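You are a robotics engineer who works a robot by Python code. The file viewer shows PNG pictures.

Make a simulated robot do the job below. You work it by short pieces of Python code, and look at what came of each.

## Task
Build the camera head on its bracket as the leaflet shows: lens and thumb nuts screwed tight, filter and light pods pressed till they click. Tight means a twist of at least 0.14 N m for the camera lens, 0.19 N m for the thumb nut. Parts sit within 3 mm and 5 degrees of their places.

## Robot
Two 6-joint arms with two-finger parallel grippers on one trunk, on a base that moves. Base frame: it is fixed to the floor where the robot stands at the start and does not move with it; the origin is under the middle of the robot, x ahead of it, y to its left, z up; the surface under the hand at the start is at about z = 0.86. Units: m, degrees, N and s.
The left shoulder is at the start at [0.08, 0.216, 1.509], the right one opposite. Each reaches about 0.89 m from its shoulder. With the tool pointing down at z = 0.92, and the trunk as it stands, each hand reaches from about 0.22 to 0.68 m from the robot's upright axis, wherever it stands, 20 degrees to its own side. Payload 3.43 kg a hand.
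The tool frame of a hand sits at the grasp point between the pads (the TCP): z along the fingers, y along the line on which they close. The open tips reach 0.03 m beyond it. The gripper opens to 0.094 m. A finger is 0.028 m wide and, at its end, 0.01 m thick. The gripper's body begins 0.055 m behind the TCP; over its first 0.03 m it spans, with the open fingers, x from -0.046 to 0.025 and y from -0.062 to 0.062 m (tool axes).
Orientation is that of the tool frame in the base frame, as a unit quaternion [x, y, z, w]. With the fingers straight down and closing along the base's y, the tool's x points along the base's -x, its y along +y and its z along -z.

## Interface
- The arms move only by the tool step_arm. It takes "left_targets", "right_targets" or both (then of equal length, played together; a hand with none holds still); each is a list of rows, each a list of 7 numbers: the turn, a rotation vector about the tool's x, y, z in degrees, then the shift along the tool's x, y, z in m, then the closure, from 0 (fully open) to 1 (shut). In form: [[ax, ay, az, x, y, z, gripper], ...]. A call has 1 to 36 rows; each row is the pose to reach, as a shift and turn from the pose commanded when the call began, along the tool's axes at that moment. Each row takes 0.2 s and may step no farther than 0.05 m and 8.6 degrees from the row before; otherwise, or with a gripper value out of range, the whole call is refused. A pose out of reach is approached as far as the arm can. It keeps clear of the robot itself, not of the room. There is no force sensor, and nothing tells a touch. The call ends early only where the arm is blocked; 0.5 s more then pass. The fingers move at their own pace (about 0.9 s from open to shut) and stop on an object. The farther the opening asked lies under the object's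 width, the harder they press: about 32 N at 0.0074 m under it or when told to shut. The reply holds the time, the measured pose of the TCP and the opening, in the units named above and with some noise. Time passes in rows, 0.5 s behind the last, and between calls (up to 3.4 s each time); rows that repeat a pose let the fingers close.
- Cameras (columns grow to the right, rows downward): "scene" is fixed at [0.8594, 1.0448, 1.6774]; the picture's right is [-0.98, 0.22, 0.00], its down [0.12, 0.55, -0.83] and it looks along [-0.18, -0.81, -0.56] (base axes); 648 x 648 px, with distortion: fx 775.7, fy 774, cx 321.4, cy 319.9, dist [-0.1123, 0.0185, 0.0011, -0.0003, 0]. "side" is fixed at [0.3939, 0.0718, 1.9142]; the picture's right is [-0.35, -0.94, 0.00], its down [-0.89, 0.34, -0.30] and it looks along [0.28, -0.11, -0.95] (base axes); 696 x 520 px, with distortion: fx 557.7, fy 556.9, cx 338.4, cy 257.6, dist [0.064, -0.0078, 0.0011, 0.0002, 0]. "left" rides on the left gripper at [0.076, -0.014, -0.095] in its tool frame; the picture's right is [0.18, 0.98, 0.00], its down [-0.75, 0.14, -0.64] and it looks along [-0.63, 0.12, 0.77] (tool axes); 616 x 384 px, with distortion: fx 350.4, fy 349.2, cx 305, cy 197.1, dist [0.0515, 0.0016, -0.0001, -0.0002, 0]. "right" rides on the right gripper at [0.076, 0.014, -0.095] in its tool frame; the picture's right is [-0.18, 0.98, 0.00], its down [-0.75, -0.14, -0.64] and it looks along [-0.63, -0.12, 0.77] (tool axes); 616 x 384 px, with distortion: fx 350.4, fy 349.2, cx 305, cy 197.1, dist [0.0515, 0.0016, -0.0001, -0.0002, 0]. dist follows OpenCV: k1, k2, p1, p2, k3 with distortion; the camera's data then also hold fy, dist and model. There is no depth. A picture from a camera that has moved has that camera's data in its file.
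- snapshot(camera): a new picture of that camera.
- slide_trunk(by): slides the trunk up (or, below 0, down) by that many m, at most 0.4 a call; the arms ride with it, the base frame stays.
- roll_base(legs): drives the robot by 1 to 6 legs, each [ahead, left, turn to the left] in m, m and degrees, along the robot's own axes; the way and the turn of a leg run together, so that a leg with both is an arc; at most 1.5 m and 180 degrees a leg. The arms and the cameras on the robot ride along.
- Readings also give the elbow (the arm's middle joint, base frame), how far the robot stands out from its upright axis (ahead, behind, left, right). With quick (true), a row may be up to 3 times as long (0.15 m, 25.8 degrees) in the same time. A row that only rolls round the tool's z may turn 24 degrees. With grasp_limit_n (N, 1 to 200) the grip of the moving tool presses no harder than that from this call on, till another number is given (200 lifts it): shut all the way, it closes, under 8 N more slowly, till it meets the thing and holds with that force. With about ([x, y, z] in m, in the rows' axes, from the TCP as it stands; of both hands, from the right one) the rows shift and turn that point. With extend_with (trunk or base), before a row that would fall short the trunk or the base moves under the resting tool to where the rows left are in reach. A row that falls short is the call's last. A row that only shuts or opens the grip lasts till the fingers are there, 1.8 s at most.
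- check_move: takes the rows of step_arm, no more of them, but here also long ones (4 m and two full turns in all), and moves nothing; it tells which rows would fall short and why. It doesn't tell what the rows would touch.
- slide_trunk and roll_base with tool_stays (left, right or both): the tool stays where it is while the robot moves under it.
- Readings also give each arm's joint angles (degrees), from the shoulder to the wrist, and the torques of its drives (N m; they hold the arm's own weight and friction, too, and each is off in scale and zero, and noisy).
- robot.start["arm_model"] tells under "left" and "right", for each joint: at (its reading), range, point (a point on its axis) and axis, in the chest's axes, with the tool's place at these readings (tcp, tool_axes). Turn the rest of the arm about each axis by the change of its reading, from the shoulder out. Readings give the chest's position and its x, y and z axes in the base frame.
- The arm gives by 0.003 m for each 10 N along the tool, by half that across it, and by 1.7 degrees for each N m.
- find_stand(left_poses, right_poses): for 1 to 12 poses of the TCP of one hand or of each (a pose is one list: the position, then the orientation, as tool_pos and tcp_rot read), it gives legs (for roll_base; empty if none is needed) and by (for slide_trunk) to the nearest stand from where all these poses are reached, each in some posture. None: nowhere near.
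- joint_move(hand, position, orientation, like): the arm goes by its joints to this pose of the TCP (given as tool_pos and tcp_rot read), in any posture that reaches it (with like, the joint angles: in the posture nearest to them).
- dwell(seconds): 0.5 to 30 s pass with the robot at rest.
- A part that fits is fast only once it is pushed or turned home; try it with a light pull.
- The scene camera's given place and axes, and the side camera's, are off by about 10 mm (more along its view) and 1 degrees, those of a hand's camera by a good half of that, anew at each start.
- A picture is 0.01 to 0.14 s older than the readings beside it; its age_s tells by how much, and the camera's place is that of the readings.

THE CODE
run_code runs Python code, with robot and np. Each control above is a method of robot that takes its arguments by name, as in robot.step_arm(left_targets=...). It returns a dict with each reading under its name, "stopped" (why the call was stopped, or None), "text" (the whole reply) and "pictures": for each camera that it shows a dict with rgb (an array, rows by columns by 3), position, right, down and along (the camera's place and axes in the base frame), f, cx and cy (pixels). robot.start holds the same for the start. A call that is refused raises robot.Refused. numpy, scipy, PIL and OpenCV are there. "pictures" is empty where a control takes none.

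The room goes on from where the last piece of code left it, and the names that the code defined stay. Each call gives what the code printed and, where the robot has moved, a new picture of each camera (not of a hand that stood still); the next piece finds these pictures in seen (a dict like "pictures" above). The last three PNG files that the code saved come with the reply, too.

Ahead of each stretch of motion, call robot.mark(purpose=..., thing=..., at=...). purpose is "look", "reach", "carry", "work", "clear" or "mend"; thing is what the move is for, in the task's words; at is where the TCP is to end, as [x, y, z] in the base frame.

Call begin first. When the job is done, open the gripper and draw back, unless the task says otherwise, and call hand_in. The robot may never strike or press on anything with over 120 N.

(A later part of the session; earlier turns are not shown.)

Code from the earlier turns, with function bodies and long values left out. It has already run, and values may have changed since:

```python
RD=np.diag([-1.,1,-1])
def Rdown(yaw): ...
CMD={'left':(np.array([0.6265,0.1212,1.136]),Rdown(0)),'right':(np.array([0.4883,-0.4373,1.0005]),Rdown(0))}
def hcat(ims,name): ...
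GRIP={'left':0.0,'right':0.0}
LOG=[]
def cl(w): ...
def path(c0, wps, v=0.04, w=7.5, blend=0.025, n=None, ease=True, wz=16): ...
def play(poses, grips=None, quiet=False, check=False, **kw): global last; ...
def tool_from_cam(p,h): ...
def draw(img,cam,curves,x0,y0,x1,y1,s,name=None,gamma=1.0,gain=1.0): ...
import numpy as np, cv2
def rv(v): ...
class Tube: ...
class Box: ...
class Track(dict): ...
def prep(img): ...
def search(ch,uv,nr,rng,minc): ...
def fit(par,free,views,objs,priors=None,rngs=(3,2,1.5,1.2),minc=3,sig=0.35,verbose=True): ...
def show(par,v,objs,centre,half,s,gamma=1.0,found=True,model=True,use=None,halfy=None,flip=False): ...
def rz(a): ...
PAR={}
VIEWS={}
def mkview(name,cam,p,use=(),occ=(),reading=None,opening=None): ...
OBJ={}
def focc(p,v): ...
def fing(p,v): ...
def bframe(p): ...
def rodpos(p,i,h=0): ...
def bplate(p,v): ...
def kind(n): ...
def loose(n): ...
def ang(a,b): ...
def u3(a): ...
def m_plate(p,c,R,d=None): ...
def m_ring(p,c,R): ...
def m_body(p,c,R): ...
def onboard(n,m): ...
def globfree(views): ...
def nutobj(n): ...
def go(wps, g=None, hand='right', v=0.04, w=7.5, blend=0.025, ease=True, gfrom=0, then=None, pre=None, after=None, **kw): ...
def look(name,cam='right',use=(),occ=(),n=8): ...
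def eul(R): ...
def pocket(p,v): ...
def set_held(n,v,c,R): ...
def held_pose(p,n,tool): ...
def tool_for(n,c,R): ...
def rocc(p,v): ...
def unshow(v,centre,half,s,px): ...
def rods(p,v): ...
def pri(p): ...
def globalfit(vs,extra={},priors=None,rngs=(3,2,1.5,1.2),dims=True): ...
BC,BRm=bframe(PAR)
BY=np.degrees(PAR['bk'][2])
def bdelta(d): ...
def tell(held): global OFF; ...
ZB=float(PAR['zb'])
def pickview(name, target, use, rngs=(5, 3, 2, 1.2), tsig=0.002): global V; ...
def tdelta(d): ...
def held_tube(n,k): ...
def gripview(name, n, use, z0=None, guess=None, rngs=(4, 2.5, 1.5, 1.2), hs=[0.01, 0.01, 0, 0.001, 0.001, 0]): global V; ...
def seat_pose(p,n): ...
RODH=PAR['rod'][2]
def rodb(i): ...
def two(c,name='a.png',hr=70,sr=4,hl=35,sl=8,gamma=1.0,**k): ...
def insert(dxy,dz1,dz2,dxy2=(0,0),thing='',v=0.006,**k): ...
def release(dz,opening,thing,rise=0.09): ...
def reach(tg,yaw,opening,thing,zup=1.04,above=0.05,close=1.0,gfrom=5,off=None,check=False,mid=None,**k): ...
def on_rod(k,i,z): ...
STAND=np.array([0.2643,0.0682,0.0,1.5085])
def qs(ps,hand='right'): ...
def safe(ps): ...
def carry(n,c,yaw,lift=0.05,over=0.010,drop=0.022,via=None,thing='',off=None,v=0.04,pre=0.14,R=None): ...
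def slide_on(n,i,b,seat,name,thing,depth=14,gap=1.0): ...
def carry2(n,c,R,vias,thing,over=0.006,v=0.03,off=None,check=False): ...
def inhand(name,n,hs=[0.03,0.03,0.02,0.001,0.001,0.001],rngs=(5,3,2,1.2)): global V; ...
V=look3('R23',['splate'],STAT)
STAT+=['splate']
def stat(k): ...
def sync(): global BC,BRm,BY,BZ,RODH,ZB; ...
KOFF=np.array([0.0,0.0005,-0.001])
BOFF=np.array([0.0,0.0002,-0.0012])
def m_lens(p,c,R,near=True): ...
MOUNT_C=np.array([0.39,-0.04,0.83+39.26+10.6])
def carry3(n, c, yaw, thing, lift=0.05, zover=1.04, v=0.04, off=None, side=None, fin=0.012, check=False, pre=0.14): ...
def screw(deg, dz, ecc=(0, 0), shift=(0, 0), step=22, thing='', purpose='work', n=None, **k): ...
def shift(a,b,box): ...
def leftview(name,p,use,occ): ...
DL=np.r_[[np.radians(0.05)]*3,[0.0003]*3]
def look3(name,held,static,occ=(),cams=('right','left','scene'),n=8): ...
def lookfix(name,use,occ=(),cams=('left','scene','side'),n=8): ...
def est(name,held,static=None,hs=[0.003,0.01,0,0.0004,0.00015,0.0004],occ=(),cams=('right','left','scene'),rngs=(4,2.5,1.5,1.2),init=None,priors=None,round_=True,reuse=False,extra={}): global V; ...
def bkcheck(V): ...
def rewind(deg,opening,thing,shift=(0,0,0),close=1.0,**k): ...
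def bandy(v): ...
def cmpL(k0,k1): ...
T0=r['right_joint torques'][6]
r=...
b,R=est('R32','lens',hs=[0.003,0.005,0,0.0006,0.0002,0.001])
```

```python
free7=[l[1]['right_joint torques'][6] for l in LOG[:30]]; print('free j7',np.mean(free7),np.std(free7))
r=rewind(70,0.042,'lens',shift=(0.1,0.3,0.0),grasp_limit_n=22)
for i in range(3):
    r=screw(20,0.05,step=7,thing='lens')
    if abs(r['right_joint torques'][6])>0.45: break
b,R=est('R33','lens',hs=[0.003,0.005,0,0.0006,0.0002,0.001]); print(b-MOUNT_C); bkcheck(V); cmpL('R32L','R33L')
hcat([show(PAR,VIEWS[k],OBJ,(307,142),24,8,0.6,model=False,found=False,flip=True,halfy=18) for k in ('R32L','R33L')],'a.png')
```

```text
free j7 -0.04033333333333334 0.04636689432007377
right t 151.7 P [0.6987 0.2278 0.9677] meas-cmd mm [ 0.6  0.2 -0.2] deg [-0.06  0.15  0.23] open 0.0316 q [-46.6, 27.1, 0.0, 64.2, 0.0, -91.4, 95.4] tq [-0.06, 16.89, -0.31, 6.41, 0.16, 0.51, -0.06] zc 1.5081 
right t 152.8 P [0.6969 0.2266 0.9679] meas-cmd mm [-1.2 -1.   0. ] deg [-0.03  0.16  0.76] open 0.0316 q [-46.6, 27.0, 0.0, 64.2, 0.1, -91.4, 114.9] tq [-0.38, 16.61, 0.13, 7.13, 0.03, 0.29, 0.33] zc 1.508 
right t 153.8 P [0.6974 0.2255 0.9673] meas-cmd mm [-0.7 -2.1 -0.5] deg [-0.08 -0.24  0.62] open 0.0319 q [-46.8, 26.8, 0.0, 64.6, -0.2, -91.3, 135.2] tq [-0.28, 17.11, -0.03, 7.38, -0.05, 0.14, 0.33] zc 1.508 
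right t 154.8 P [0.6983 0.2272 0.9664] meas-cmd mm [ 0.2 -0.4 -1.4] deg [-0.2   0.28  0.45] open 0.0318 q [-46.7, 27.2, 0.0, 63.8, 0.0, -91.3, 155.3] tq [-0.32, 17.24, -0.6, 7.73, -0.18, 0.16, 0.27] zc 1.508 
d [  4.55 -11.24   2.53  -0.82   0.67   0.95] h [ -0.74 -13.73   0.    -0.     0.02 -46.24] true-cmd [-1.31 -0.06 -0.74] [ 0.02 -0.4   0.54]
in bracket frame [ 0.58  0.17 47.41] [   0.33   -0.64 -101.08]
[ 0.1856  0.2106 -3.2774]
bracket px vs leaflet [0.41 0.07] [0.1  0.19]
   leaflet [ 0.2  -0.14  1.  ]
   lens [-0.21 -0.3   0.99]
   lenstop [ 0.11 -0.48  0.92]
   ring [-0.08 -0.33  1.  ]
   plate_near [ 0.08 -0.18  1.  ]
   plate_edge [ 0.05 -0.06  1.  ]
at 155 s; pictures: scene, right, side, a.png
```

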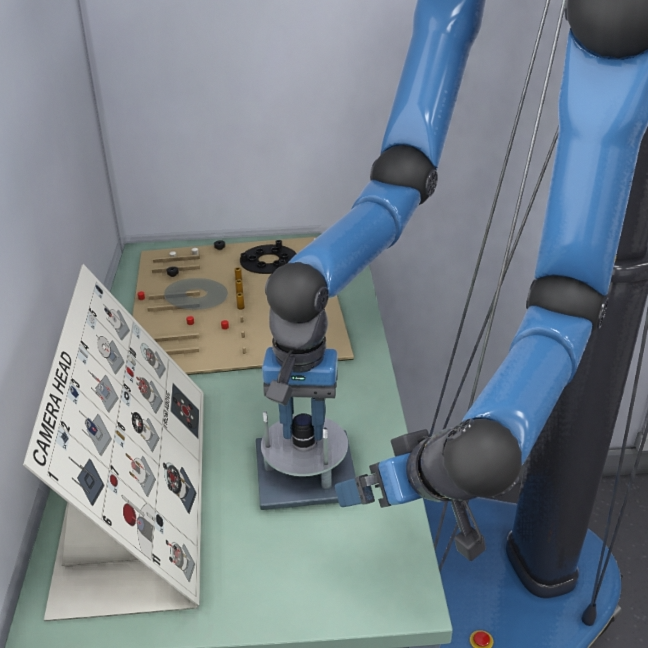

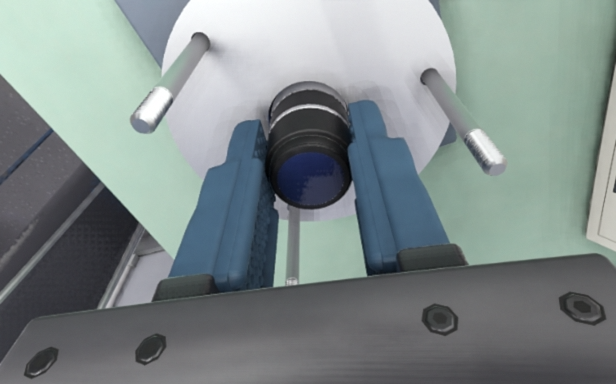

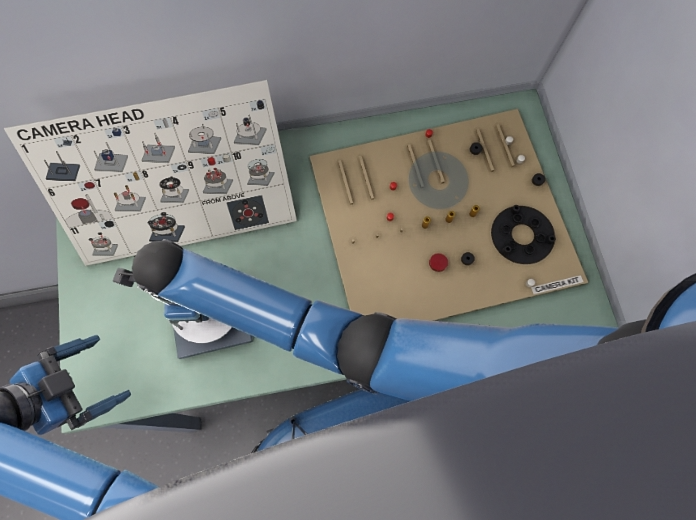

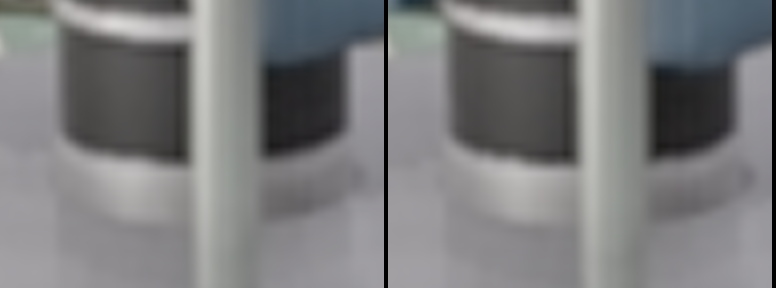

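```python
release(0,0.046,'lens')
def yaw_now():
    y0=eul(CMD['right'][1]@RD)[2]; j=last['right_joint angles']; return y0+360*np.round((-(j[6]+j[0])+STAND[2]-y0)/360)
def reach(tg,yaw,opening,thing,zup=1.03,above=0.045,close=None,gfrom=3,off=None,check=False,fin=0.012,tilt=None,**k):
    P0,R0=CMD['right']; y0=yaw_now(); Rg=Rdown(yaw) if tilt is None else tilt@Rdown(yaw); tg=np.array(tg)-(BOFF if off is None else off)
    d=tg-P0; d[2]=0; L=np.linalg.norm(d); d/=L
    f=min(0.45,0.12/L); m=P0+d*L*f; m[2]=zup-0.003; a=tg+[0,0,above]; g=tg+[0,0,fin]
    wps=[([P0[0],P0[1],zup],R0),(m,Rdown(y0+(yaw-y0)*f)),((m+a)/2,Rdown(y0+(yaw-y0)*(1+f)/2)),(a,Rg),(g,Rg)]
    ps=path(CMD['right'],wps,v=0.04,w=8.3,blend=0.02)+path((g,Rg),[(tg,Rg)],v=0.006,ease=False)
    gs=[GRIP['right'] if i<gfrom else cl(opening) for i in range(len(ps))]; safe(ps)
    if close is not None: ps.append(ps[-1]); gs.append(close)
    if check: return len(ps),play({'right':ps},{'right':gs},check=True)
    robot.mark(purpose='reach',thing=thing,at=[float(x) for x in tg])
    if len(ps)>36:
        play({'right':ps[:20]},{'right':gs[:20]},quiet=True,**k); ps=ps[20:]; gs=gs[20:]
    return play({'right':ps},{'right':gs},**k)
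r=reach([*PAR['xy_filt'],ZB+0.03+0.005],22,0.050,'filter',grasp_limit_n=200)
v=pickview('R34','filt',['filt','n1','b1','b2','b3','r1','r2','ring'])
PAR['s_lens']=np.array([0,0,0,0.0004,0,0.047])
OBJ['slens']=lambda p,v:m_lens(p,*seat_pose(p,'lens'),v['kind']=='right')
W=lookfix('F5',STAT+['slens'])
sd,st=fit(PAR,{'d_F5L':DL,'s_lens':[0.005,0.005,0,0.001,0.001,0.001],'s_body':[0.005,0.005,0.01,0.001,0.001,0.0005],'s_plate':[0.005,0.005,0.005,0.0005,0.0005,0.0005]},W,OBJ,rngs=(2,1.5,1.2))
for k in ('s_lens','s_body','s_plate','d_F5L'): print(k,PAR[k]*1000,sd[k]*1000)
hcat([show(PAR,v,OBJ,(308,130),75,3.6,0.8),show(PAR,W[0],OBJ,BC+[0,0,0.055],77,3.5,flip=True)],'a.png')
```

```text
right t 160.2 P [ 0.6369 -0.2224  0.9032] meas-cmd mm [-0.2 -0.5 -1.2] deg [0.22 0.04 0.01] open 0.0498 q [14.3, -8.1, 0.0, 98.4, 0.2, -90.3, -36.3] tq [-0.52, 6.79, -0.08, 6.88, 0.0, 0.09, -0.04] zc 1.508 
d [-0.52 -1.71  0.6  -0.19  0.45 -0.13] true-cmd [-0.03 -0.27 -0.67] [ 0.14 -0.11  0.02] target [ 0.6371 -0.222 ] in hand [  0.05   0.14 -35.53]
[('filt', 38, np.float64(0.22)), ('n1', 64, np.float64(0.52)), ('b1', 21, np.float64(0.14)), ('b3', 64, np.float64(0.14))]
s_lens [ 3.3689  1.4178  0.     -0.0573  0.1143 46.8625] [4.4896 4.1675 0.     0.1352 0.2    0.1318]
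s_body [ 0.7614  1.9577 -2.1215 -0.0843 -0.5798  0.7   ] [4.5393 4.1216 9.82   0.2596 0.3355 0.1766]
s_plate [  -3.9644   -3.5831 2093.8956   -0.356     0.0451   40.6724] [1.9732 2.0546 3.3628 0.0806 0.0995 0.0942]
d_F5L [-0.269  -0.217  -0.2374 -0.0652 -0.1012 -0.0084] [0.6723 0.5698 0.6012 0.1316 0.2042 0.1685]
at 160 s; pictures: scene, right, side, a.png
```

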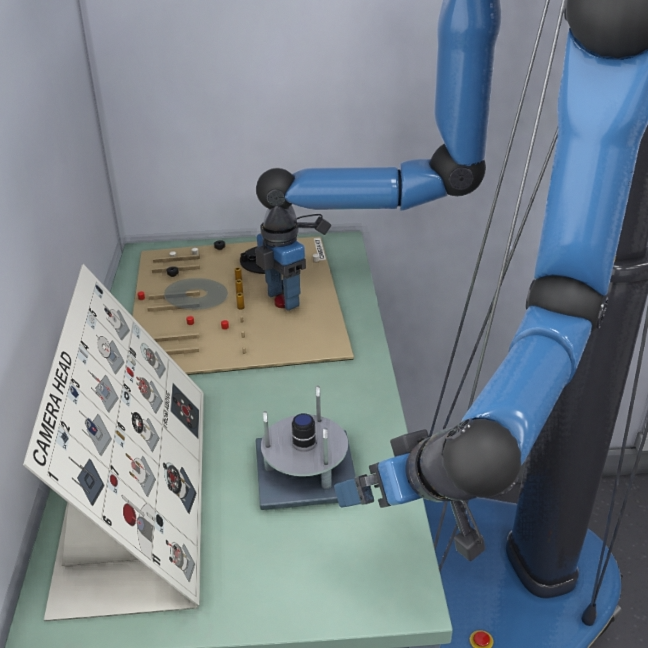

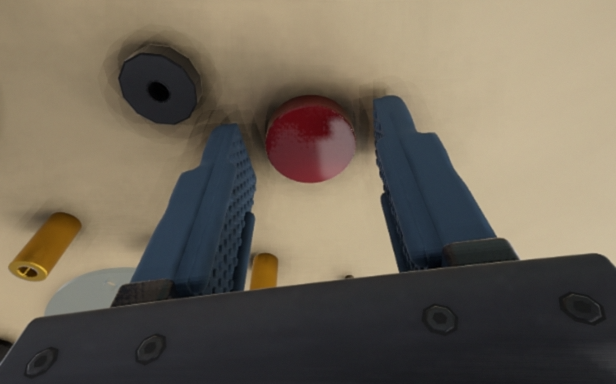

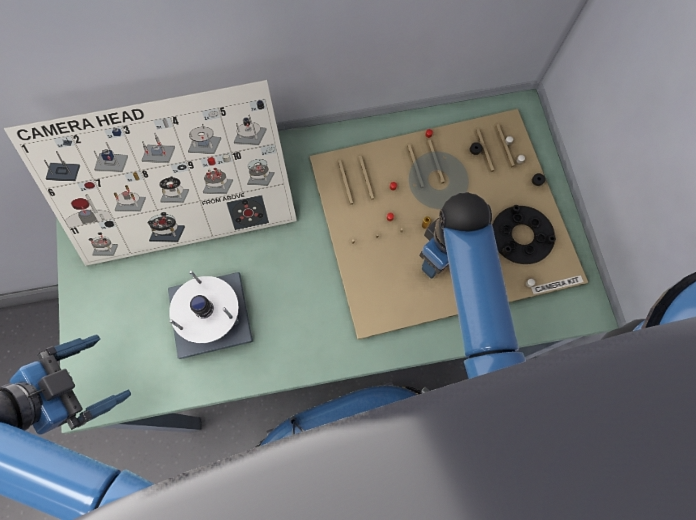

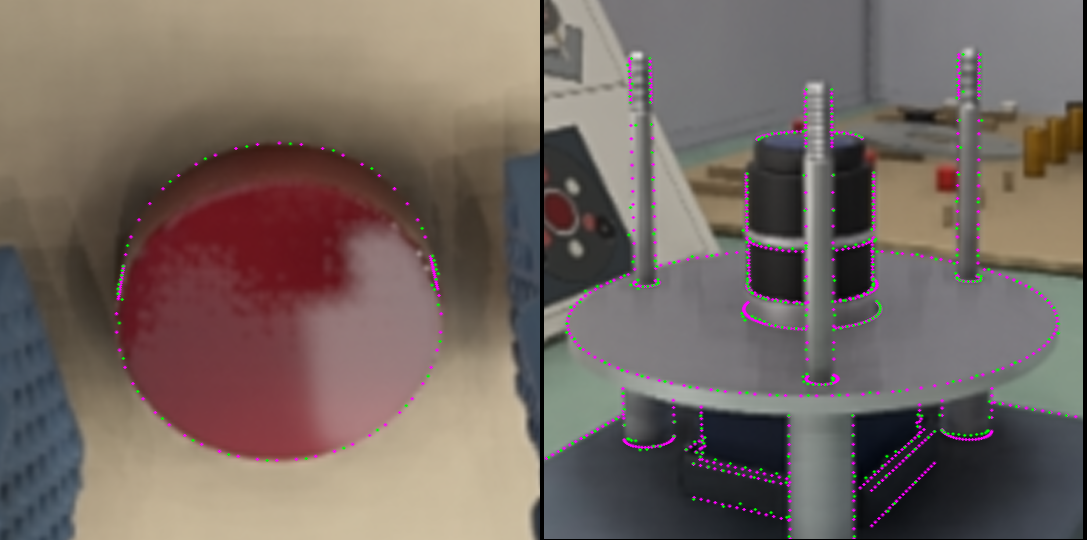

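```python
STAT+=['slens']
P0,R0=CMD['right']
r=go([(P0+[0,0,-0.0043],R0)],v=0.003,ease=False,then=1.0)
held_tube('filt','filt')
v=gripview('R35','filt',['n1','b1','b2','b3'],hs=[0.003,0.003,0,0.001,0.0003,0],rngs=(3,2,1.2))
LT=np.array([PAR['s_lens'][3],PAR['s_lens'][4],PAR['s_lens'][5]+PAR['dim_lens'][2]])*1000
r=carry3('filt',BC+bdelta(LT+[0,0,5]),22,'filter',lift=0.06,zover=1.027,fin=0.010)
OFF=KOFF.copy()
b,R=est('R36','filt',hs=[0.003,0.005,0,0.0004,0.0002,0.0004],extra={'s_lens':[0.003,0.003,0,0.0003,0.0003,0.0002]}); LT=np.array([PAR['s_lens'][3],PAR['s_lens'][4],PAR['s_lens'][5]+PAR['dim_lens'][2]])*1000; print(LT,b-LT)
two(BC+[0,0,0.09],hr=90,sr=3,hl=34,sl=8,gamma=0.7)
```

```text
right t 161.9 P [ 0.6378 -0.2207  0.8995] meas-cmd mm [ 0.7  1.2 -0.6] deg [0.22 0.04 0.01] open 0.0341 q [14.2, -8.0, 0.0, 97.4, 0.2, -89.5, -36.2] tq [-0.75, 6.43, -0.1, 7.42, 0.08, 0.09, -0.02] zc 1.508 
d [-1.89 -1.92 -0.51  0.43 -0.75 -0.9 ] true-cmd [ 0.56 -0.04 -1.46] [ 0.08 -0.1  -0.06] h [ -0.25  -0.5    0.    -0.24   0.02 -30.41] [('hfilt', 30, 0.1), ('n1', 64, 0.46), ('b1', 7, 0.31), ('b3', 61, 0.15)]
right t 166.0 P [0.6974 0.2279 0.9971] meas-cmd mm [ 0.7  0.7 -1.5] deg [0.22 0.04 0.01] open 0.0341 q [-46.6, 26.6, 0.0, 70.4, 0.1, -96.9, 24.7] tq [-1.05, 16.71, -0.27, 7.45, -0.01, -0.06, -0.03] zc 1.508 
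d [ 1.    2.37  0.09  0.53 -0.11  0.4 ] h [ -1.24  -2.47   0.    -0.17   0.1  -30.52] true-cmd [ 0.51  0.48 -0.99] [ 0.26  0.19 -0.01]
in bracket frame [ 0.36  0.39 93.68] [ 0.24 -0.06 29.37]
[-0.2108  0.0555 88.7147] [0.5694 0.3348 4.9667]
at 166 s; pictures: scene, right, side, a.png
```

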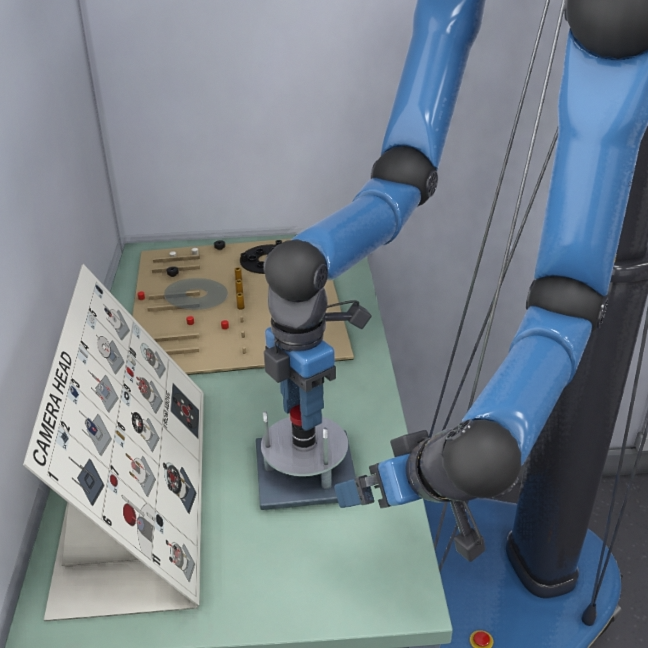

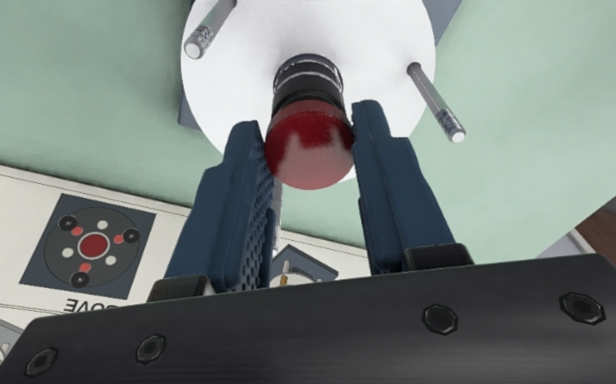

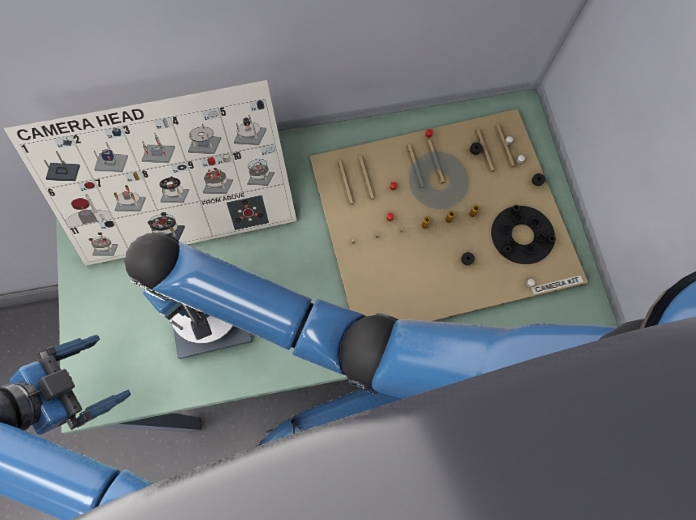

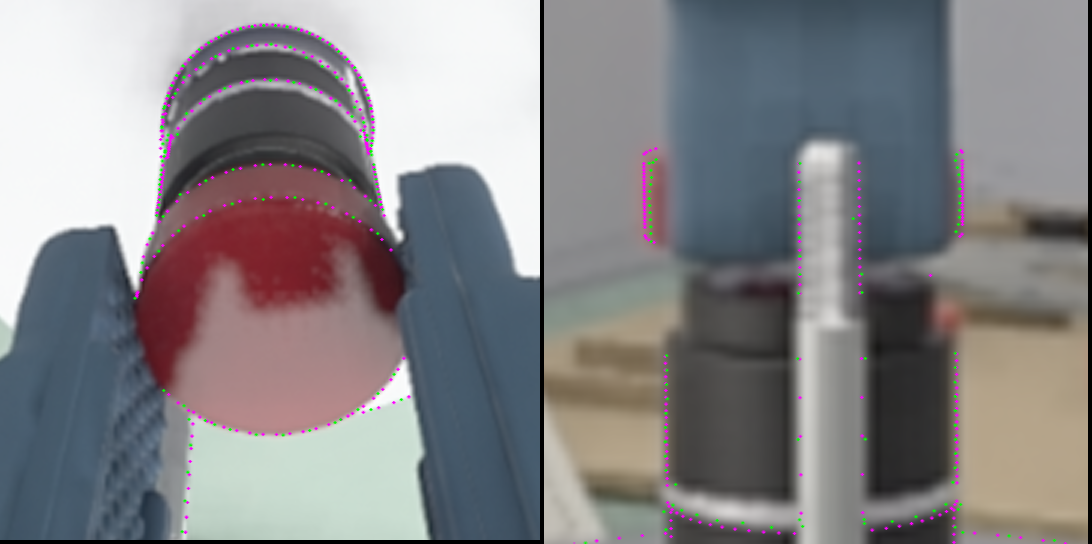

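```python
r=insert((-0.5,-0.3),-2,-12,thing='filter',v=0.003)
b,R=est('R37','filt',hs=[0.003,0.005,0,0.0004,0.0002,0.0006],extra={'s_lens':[0.003,0.003,0,0.0003,0.0003,0.0001]}); print(b-LT)
two(BC+[0,0,0.085],hr=90,sr=3,hl=34,sl=8,gamma=0.7)
```

```text
right t 167.5 P [0.6976 0.2261 0.9868] meas-cmd mm [ 1.4 -0.9  0.2] deg [ 0.13 -0.09  0.01] open 0.0341 q [-46.7, 26.5, 0.0, 68.5, 0.0, -94.9, 24.7] tq [-0.71, 16.02, -0.48, 6.66, 0.2, 0.15, -0.1] zc 1.5081 
d [ 1.14  3.21  0.3  -0.16  0.95  0.19] h [ -1.15  -4.     0.    -0.15   0.09 -30.51] true-cmd [0.29 0.41 0.46] [0.22 0.13 0.  ]
in bracket frame [-0.3  -0.02 83.13] [ 0.19 -0.19 29.38]
[-0.0873 -0.0792 -5.582 ]
at 168 s; pictures: scene, right, side, a.png
```

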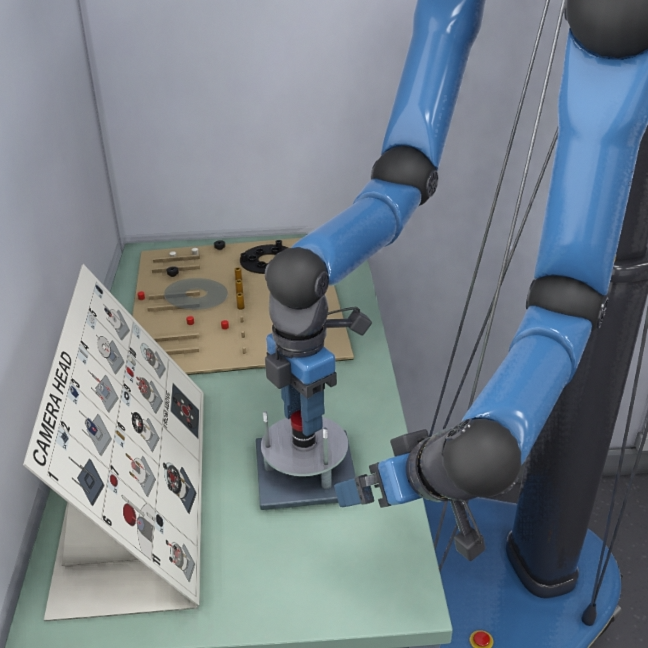

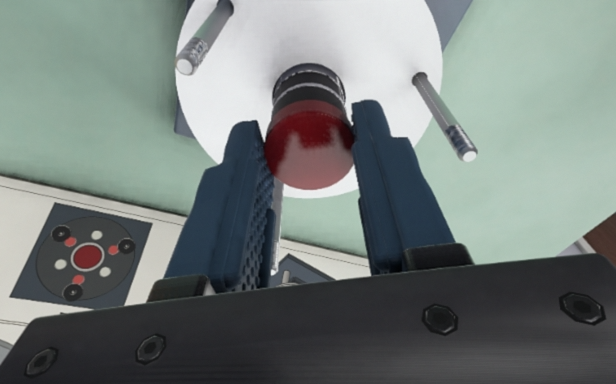

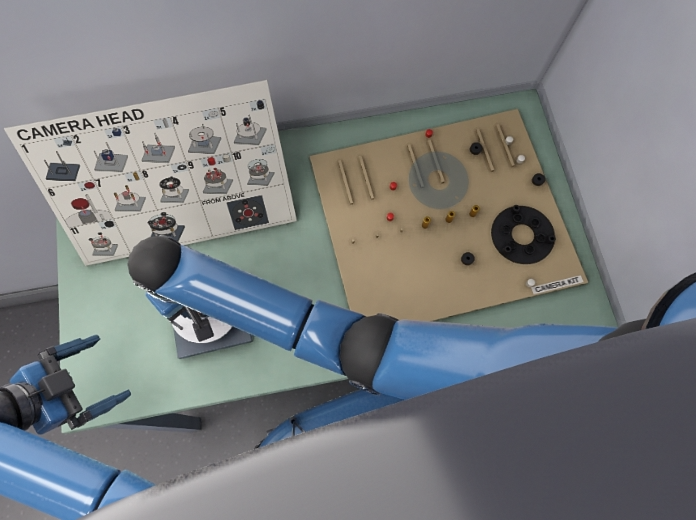

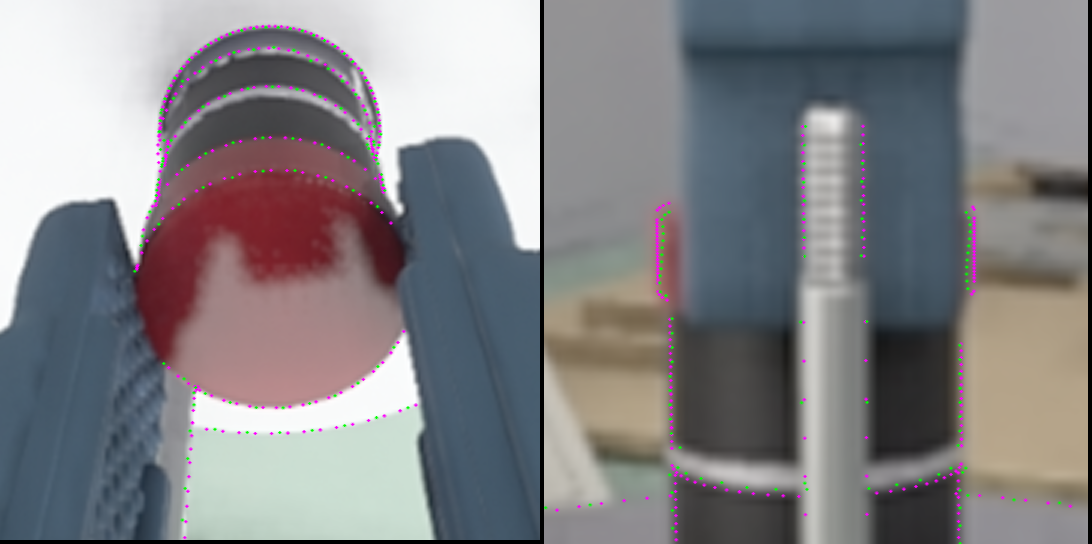

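```python
def push(dz,thing,v=0.002,xy=(0,0),**k):
    P0,R0=CMD['right']; tg=P0+bdelta([xy[0],xy[1],-dz]); robot.mark(purpose='work',thing=thing,at=[float(x) for x in tg])
    return go([(tg,R0)],v=v,ease=False,**k)
r=push(6,'filter')
OFF=OFF+[0,0,0.005]
b,R=est('R38','filt',hs=[0.003,0.005,0,0.0004,0.0002,0.001],extra={'s_lens':[0.003,0.003,0,0.0003,0.0003,0.0002]}); print(b-LT,PAR['s_lens']*1000)
two(BC+[0,0,0.085],hr=90,sr=3,hl=34,sl=8,gamma=0.7)
```

```text
right t 168.4 P [0.6975 0.2261 0.9867] meas-cmd mm [ 1.3 -0.9  6.1] deg [ 0.16 -0.2   0.01] open 0.0341 q [-46.8, 26.6, 0.0, 68.3, -0.1, -94.6, 24.7] tq [-1.31, 10.49, 0.33, 1.83, 0.48, 0.5, 0.0] zc 1.5076 
d [1.82 2.14 0.73 0.64 0.54 0.54] h [ -1.04  -4.63   0.    -0.11   0.06 -30.6 ] true-cmd [0.17 0.43 6.4 ] [ 0.29 -0.12  0.03]
in bracket frame [-0.25  0.03 82.98] [ 0.16 -0.49 29.41]
[-0.0367 -0.027  -5.7328] [ 5.0411  1.7158  0.     -0.187   0.0479 46.7135]
at 168 s; pictures: scene, side, a.png
```

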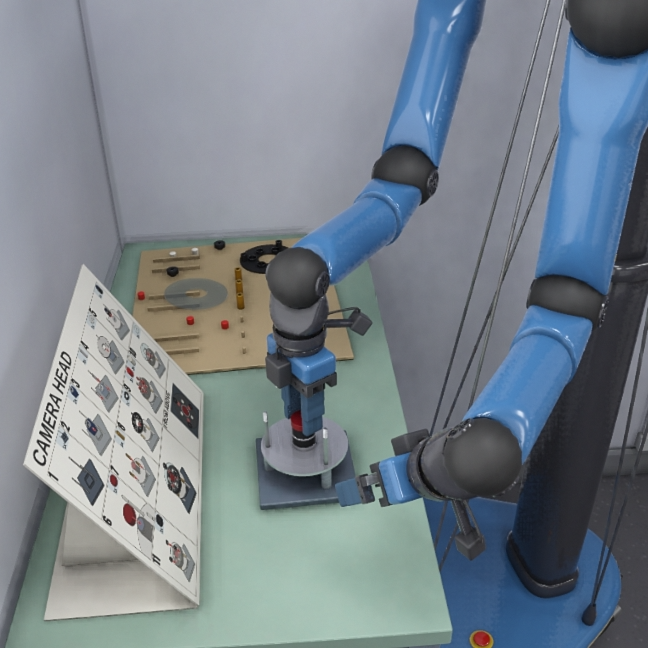

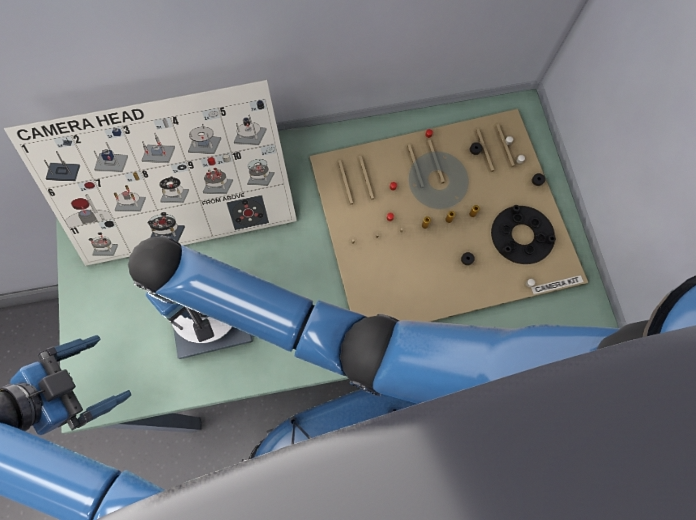

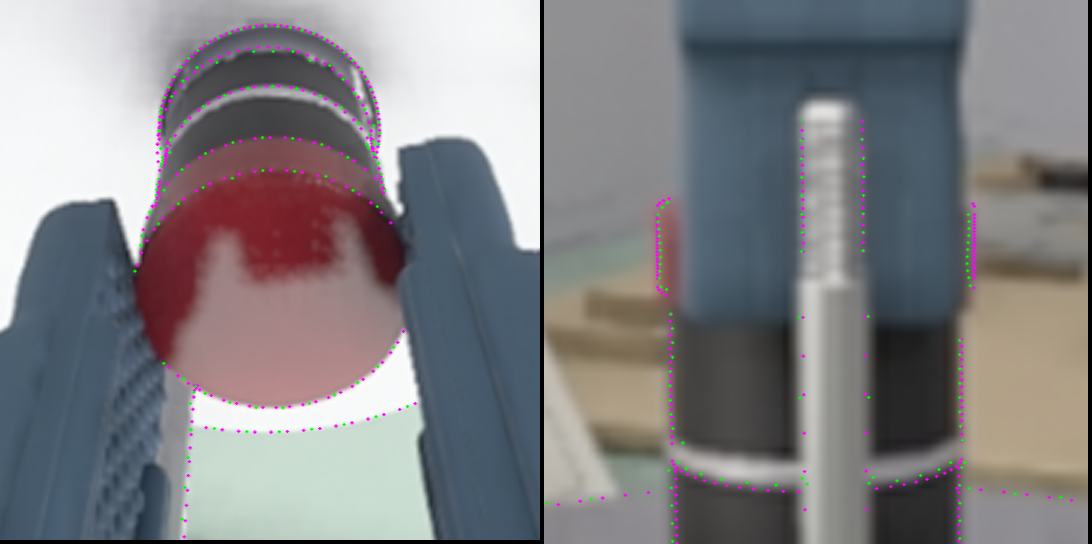

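```python
r=push(-10,'filter',v=0.003)
OFF=np.array([0.0003,0.0004,-0.0015])
s0=PAR['s_lens'].copy(); sb=PAR['s_body'].copy(); sp=PAR['s_plate'].copy()
b,R=est('R39','filt',hs=[0.003,0.005,0,0.0004,0.0002,0.001],extra={'s_lens':[0.003,0.003,0,0.0005,0.0005,0.003],'s_body':[0.003,0.003,0,0.0005,0.0005,0.003],'s_plate':[0.01,0.01,0,0.0005,0.0005,0.003]}); print(b-LT,'lens',(PAR['s_lens']-s0)*1000,'plate',(PAR['s_plate']-sp)*1000)
cmpL('R38L','R39L')
two(BC+[0,0,0.075],hr=90,sr=3,hl=45,sl=6,gamma=0.7)
PAR['s_lens']=s0; PAR['s_body']=sb; PAR['s_plate']=sp
```

```text
right t 169.6 P [0.6962 0.2282 0.9883] meas-cmd mm [ 0.   1.2 -2.3] deg [0.11 0.02 0.01] open 0.0341 q [-46.7, 26.4, 0.0, 69.1, 0.1, -95.4, 24.7] tq [-0.24, 19.46, -0.42, 8.29, 0.03, -0.06, -0.03] zc 1.5092 
d [-1.35  2.43 -1.95  0.09 -0.56  0.26] h [ -0.85  -7.34   0.    -0.02   0.07 -30.64] true-cmd [-0.29  0.17 -1.65] [ 0.06  0.13 -0.13]
in bracket frame [-0.7  -0.37 84.9 ] [ 0.05 -0.32 29.25]
[-0.4929 -0.4265 -3.8173] lens [ 0.6893 -0.1406  0.     -0.2158 -0.44    1.6016] plate [-22.4659  13.1036   0.       0.2     -0.1042   1.064 ]
   leaflet [-1.45  0.59  1.  ]
   lens fail
   lenstop [-1.99  2.72  0.99]
   ring [-2.3   1.79  0.99]
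   plate_near [-1.55  2.73  1.  ]
   plate_edge [-1.24  0.72  0.98]
at 170 s; pictures: scene, side, a.png
```

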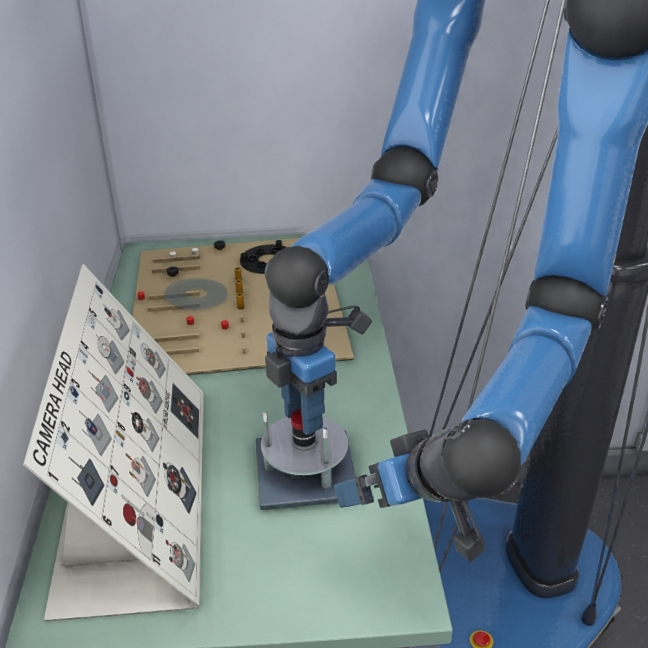

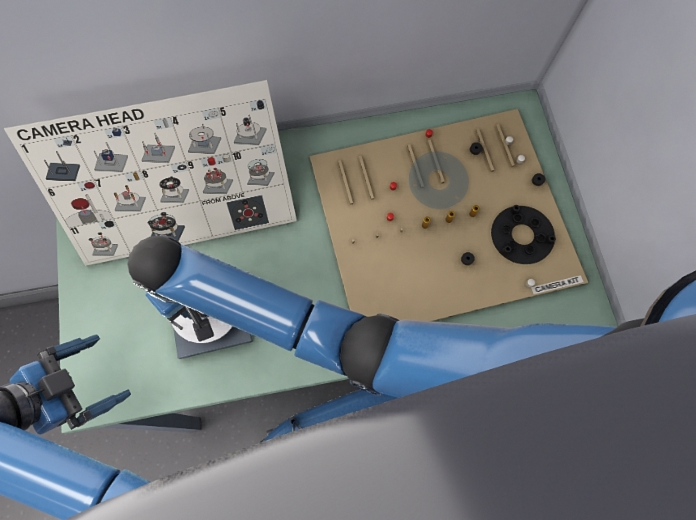

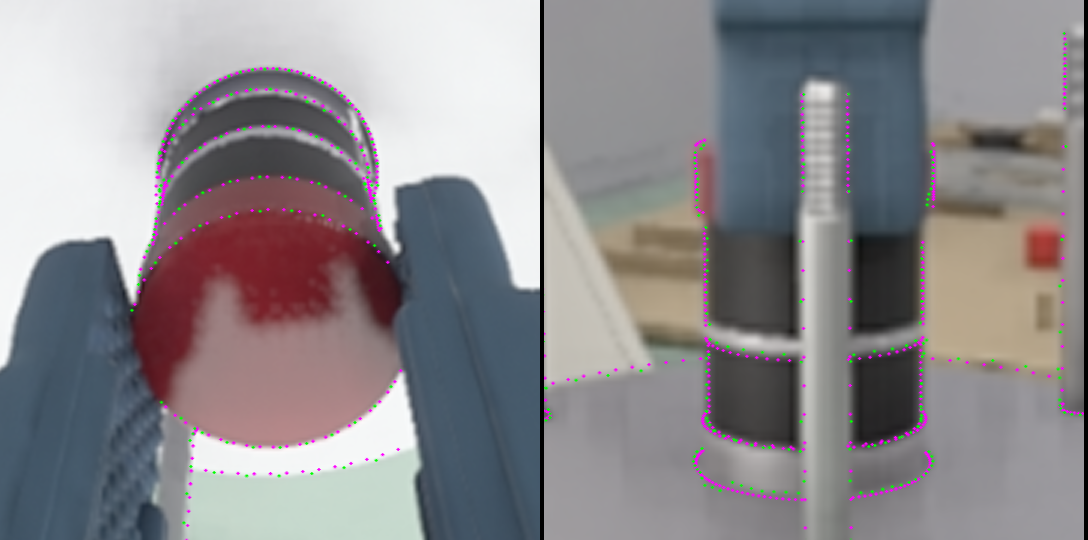

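```python
print('lens band vs hand, press->pull',shift(VIEWS['R38']['img'],VIEWS['R39']['img'],(290,72,330,92)))
r=push(3.6,'filter',v=0.002,quiet=True)
release(0,0.048,'filter')
PAR['s_filt']=np.array([0,0,0,-0.0002,0,0.083]); OBJ['sfilt']=lambda p,v:[Tube(seat_pose(p,'filt')[0],p['dim_filt'][0],p['dim_filt'][2],0,seat_pose(p,'filt')[1],e='Tbs',n=36)]
r=reach([*PAR['xy_b1'],ZB+0.03+0.016],-6.5,0.030,'brass spacer',close=1.0)
held_tube('b1','b')
v=gripview('R40','b1',['b2','b3','r1','r2','n2','n1'],hs=[0.003,0.005,0,0.001,0.0002,0])
STAT+=['sfilt']
def checkstack(name,keys,use=None):
    global W
    W=lookfix(name,STAT if use is None else use)
    fr={'d_'+name+'L':DL}; fr.update({k:[0.005,0.005,0.005 if k[2:] in('plate','body','ring','diff') else 0,0.0007,0.0007,0.001] for k in keys})
    sd,st=fit(PAR,fr,W,OBJ,rngs=(2,1.5,1.2))
    for k in keys: print(k,np.round(PAR[k]*1000,2))
checkstack('F6',['s_lens','s_plate','s_filt'])
hcat([show(PAR,v,OBJ,(308,140),60,4),show(PAR,W[0],OBJ,BC+[0,0,0.06],70,3.5,flip=True)],'a.png')
```

```text
lens band vs hand, press->pull [0.09 0.76 0.9 ]
right t 175.6 P [ 0.7197 -0.2308  0.9133] meas-cmd mm [ 0.  -1.  -2.1] deg [ 0.    0.   -0.04] open 0.0128 q [12.4, 4.8, 0.0, 86.2, 0.0, -91.1, -5.8] tq [0.41, 10.65, -0.09, 7.53, -0.16, 0.06, -0.09] zc 1.5093 
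d [-3.14  0.29 -2.41  0.79 -0.   -0.83] true-cmd [ 0.18 -1.04 -1.71] [-0.18  0.05 -0.24] h [  1.62  -1.43   0.    -0.02  -0.05 -45.47] [('hb1', 51, 0.19), ('b2', 64, 0.21), ('b3', 64, 0.21), ('r1', 40, 0.16)]
s_lens [ 7.5   2.12  0.   -0.06  0.12 46.82]
s_plate [  -3.5    -3.28 2092.4    -0.51    0.02   40.68]
s_filt [-0.37 -0.74  0.   -0.   -0.1  82.45]
at 176 s; pictures: scene, right, side, a.png
```

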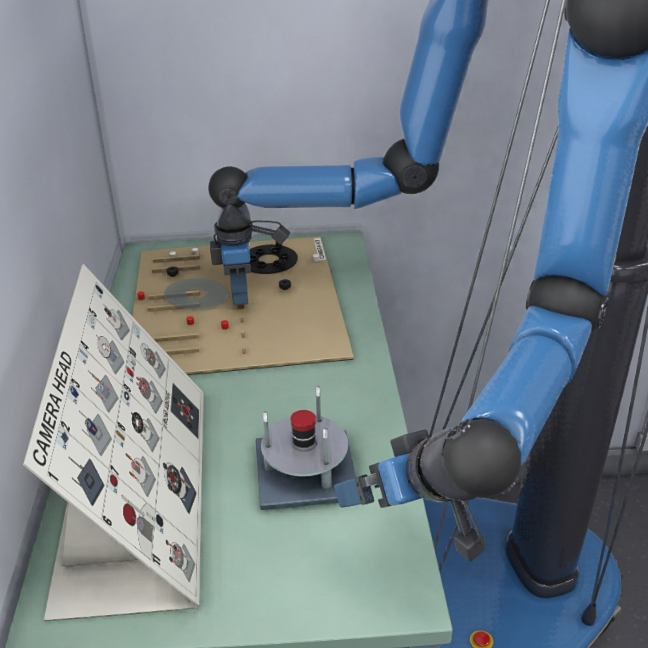

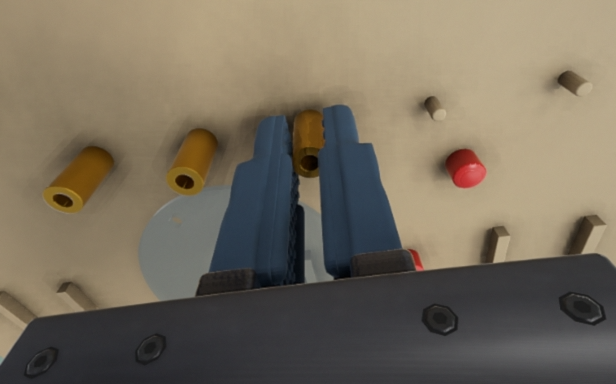

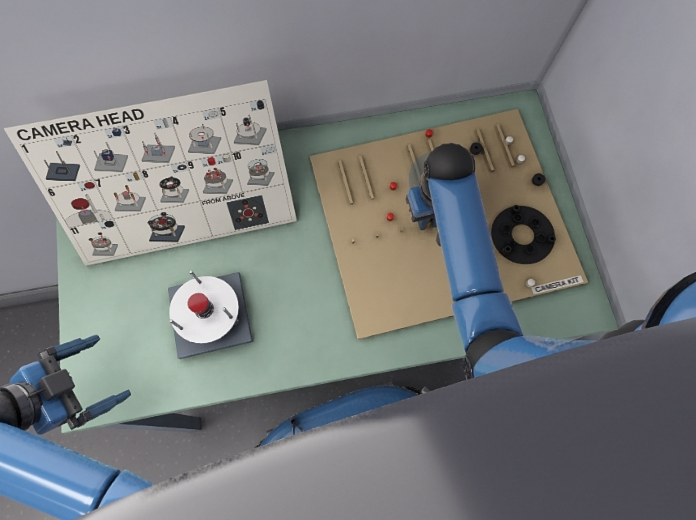

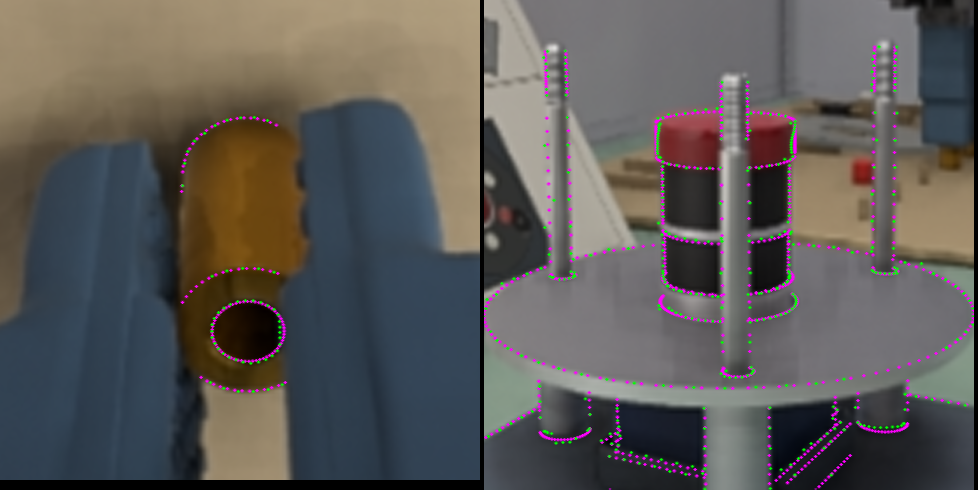

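```python
PAR['s_lens'][:2]=0.002; PAR['s_filt'][5]=0.0827
KOFF=np.array([0.0003,0.0006,-0.001])
r=carry('b1',rodpos(PAR,0,RODH+0.006),BY,thing='brass spacer',over=0.008)
OFF=KOFF.copy()
b,R=est('R41','b1',hs=[0.003,0.008,0,0.0004,0.0002,0.0004]); print(b-rodb(0))
two(rodpos(PAR,0,RODH+0.008),'c.png',sr=3,sl=6)
if np.hypot(*(b-rodb(0))[:2])<3: b=slide_on('b1',0,b,44.5,'R42','brass spacer',gap=0.5)
```

```text
right t 179.3 P [0.7476 0.221  1.0342] meas-cmd mm [-0.2  0.7 -1.5] deg [0.01 0.11 0.16] open 0.0128 q [-42.3, 32.5, 0.0, 67.1, 0.1, -99.5, 49.5] tq [-0.01, 19.07, -0.26, 7.99, 0.04, 0.1, -0.04] zc 1.5093 
d [ 1.07 -0.74  1.18 -0.23 -0.78  0.21] h [  2.22  -4.05   0.     0.11   0.04 -45.43] true-cmd [-1.28 -0.18 -1.5 ] [ 0.13 -0.01  0.21]
in bracket frame [ 50.63  -0.78 115.4 ] [ 0.26 -0.22  0.21]
[-1.3435 -0.7831  5.5419]
d [ 2.15 -1.01  0.32 -0.56 -0.36 -0.32] h [  2.01  -3.23   0.     0.22   0.04 -45.63] true-cmd [-0.9  -0.37 -2.07] [ 0.18 -0.06  0.21]
in bracket frame [52.53 -0.1  95.08] [ 0.3  -0.22  0.21]
to rod [  0.5514  -0.0981 -14.7735]
right t 182.1 P [0.7488 0.2213 0.9643] meas-cmd mm [ 0.   0.2 -1.8] deg [0.01 0.11 0.16] open 0.0127 q [-42.3, 33.9, 0.0, 52.2, 0.1, -86.0, 49.4] tq [-0.26, 20.1, -0.47, 7.54, 0.02, 0.17, -0.03] zc 1.5093 
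d [ 3.33 -2.72  2.74  0.05  0.01 -0.05] h [  1.14  -2.17   0.     0.25  -0.02 -45.77] true-cmd [-0.38 -0.29 -1.13] [ 0.21 -0.11  0.31]
in bracket frame [52.59  0.2  45.8 ] [ 0.29 -0.2   0.31]
to rod [0.6162 0.1959] above seat 1.3022084945727244
at 182 s; pictures: scene, right, side, c.png, b.png, a.png
```

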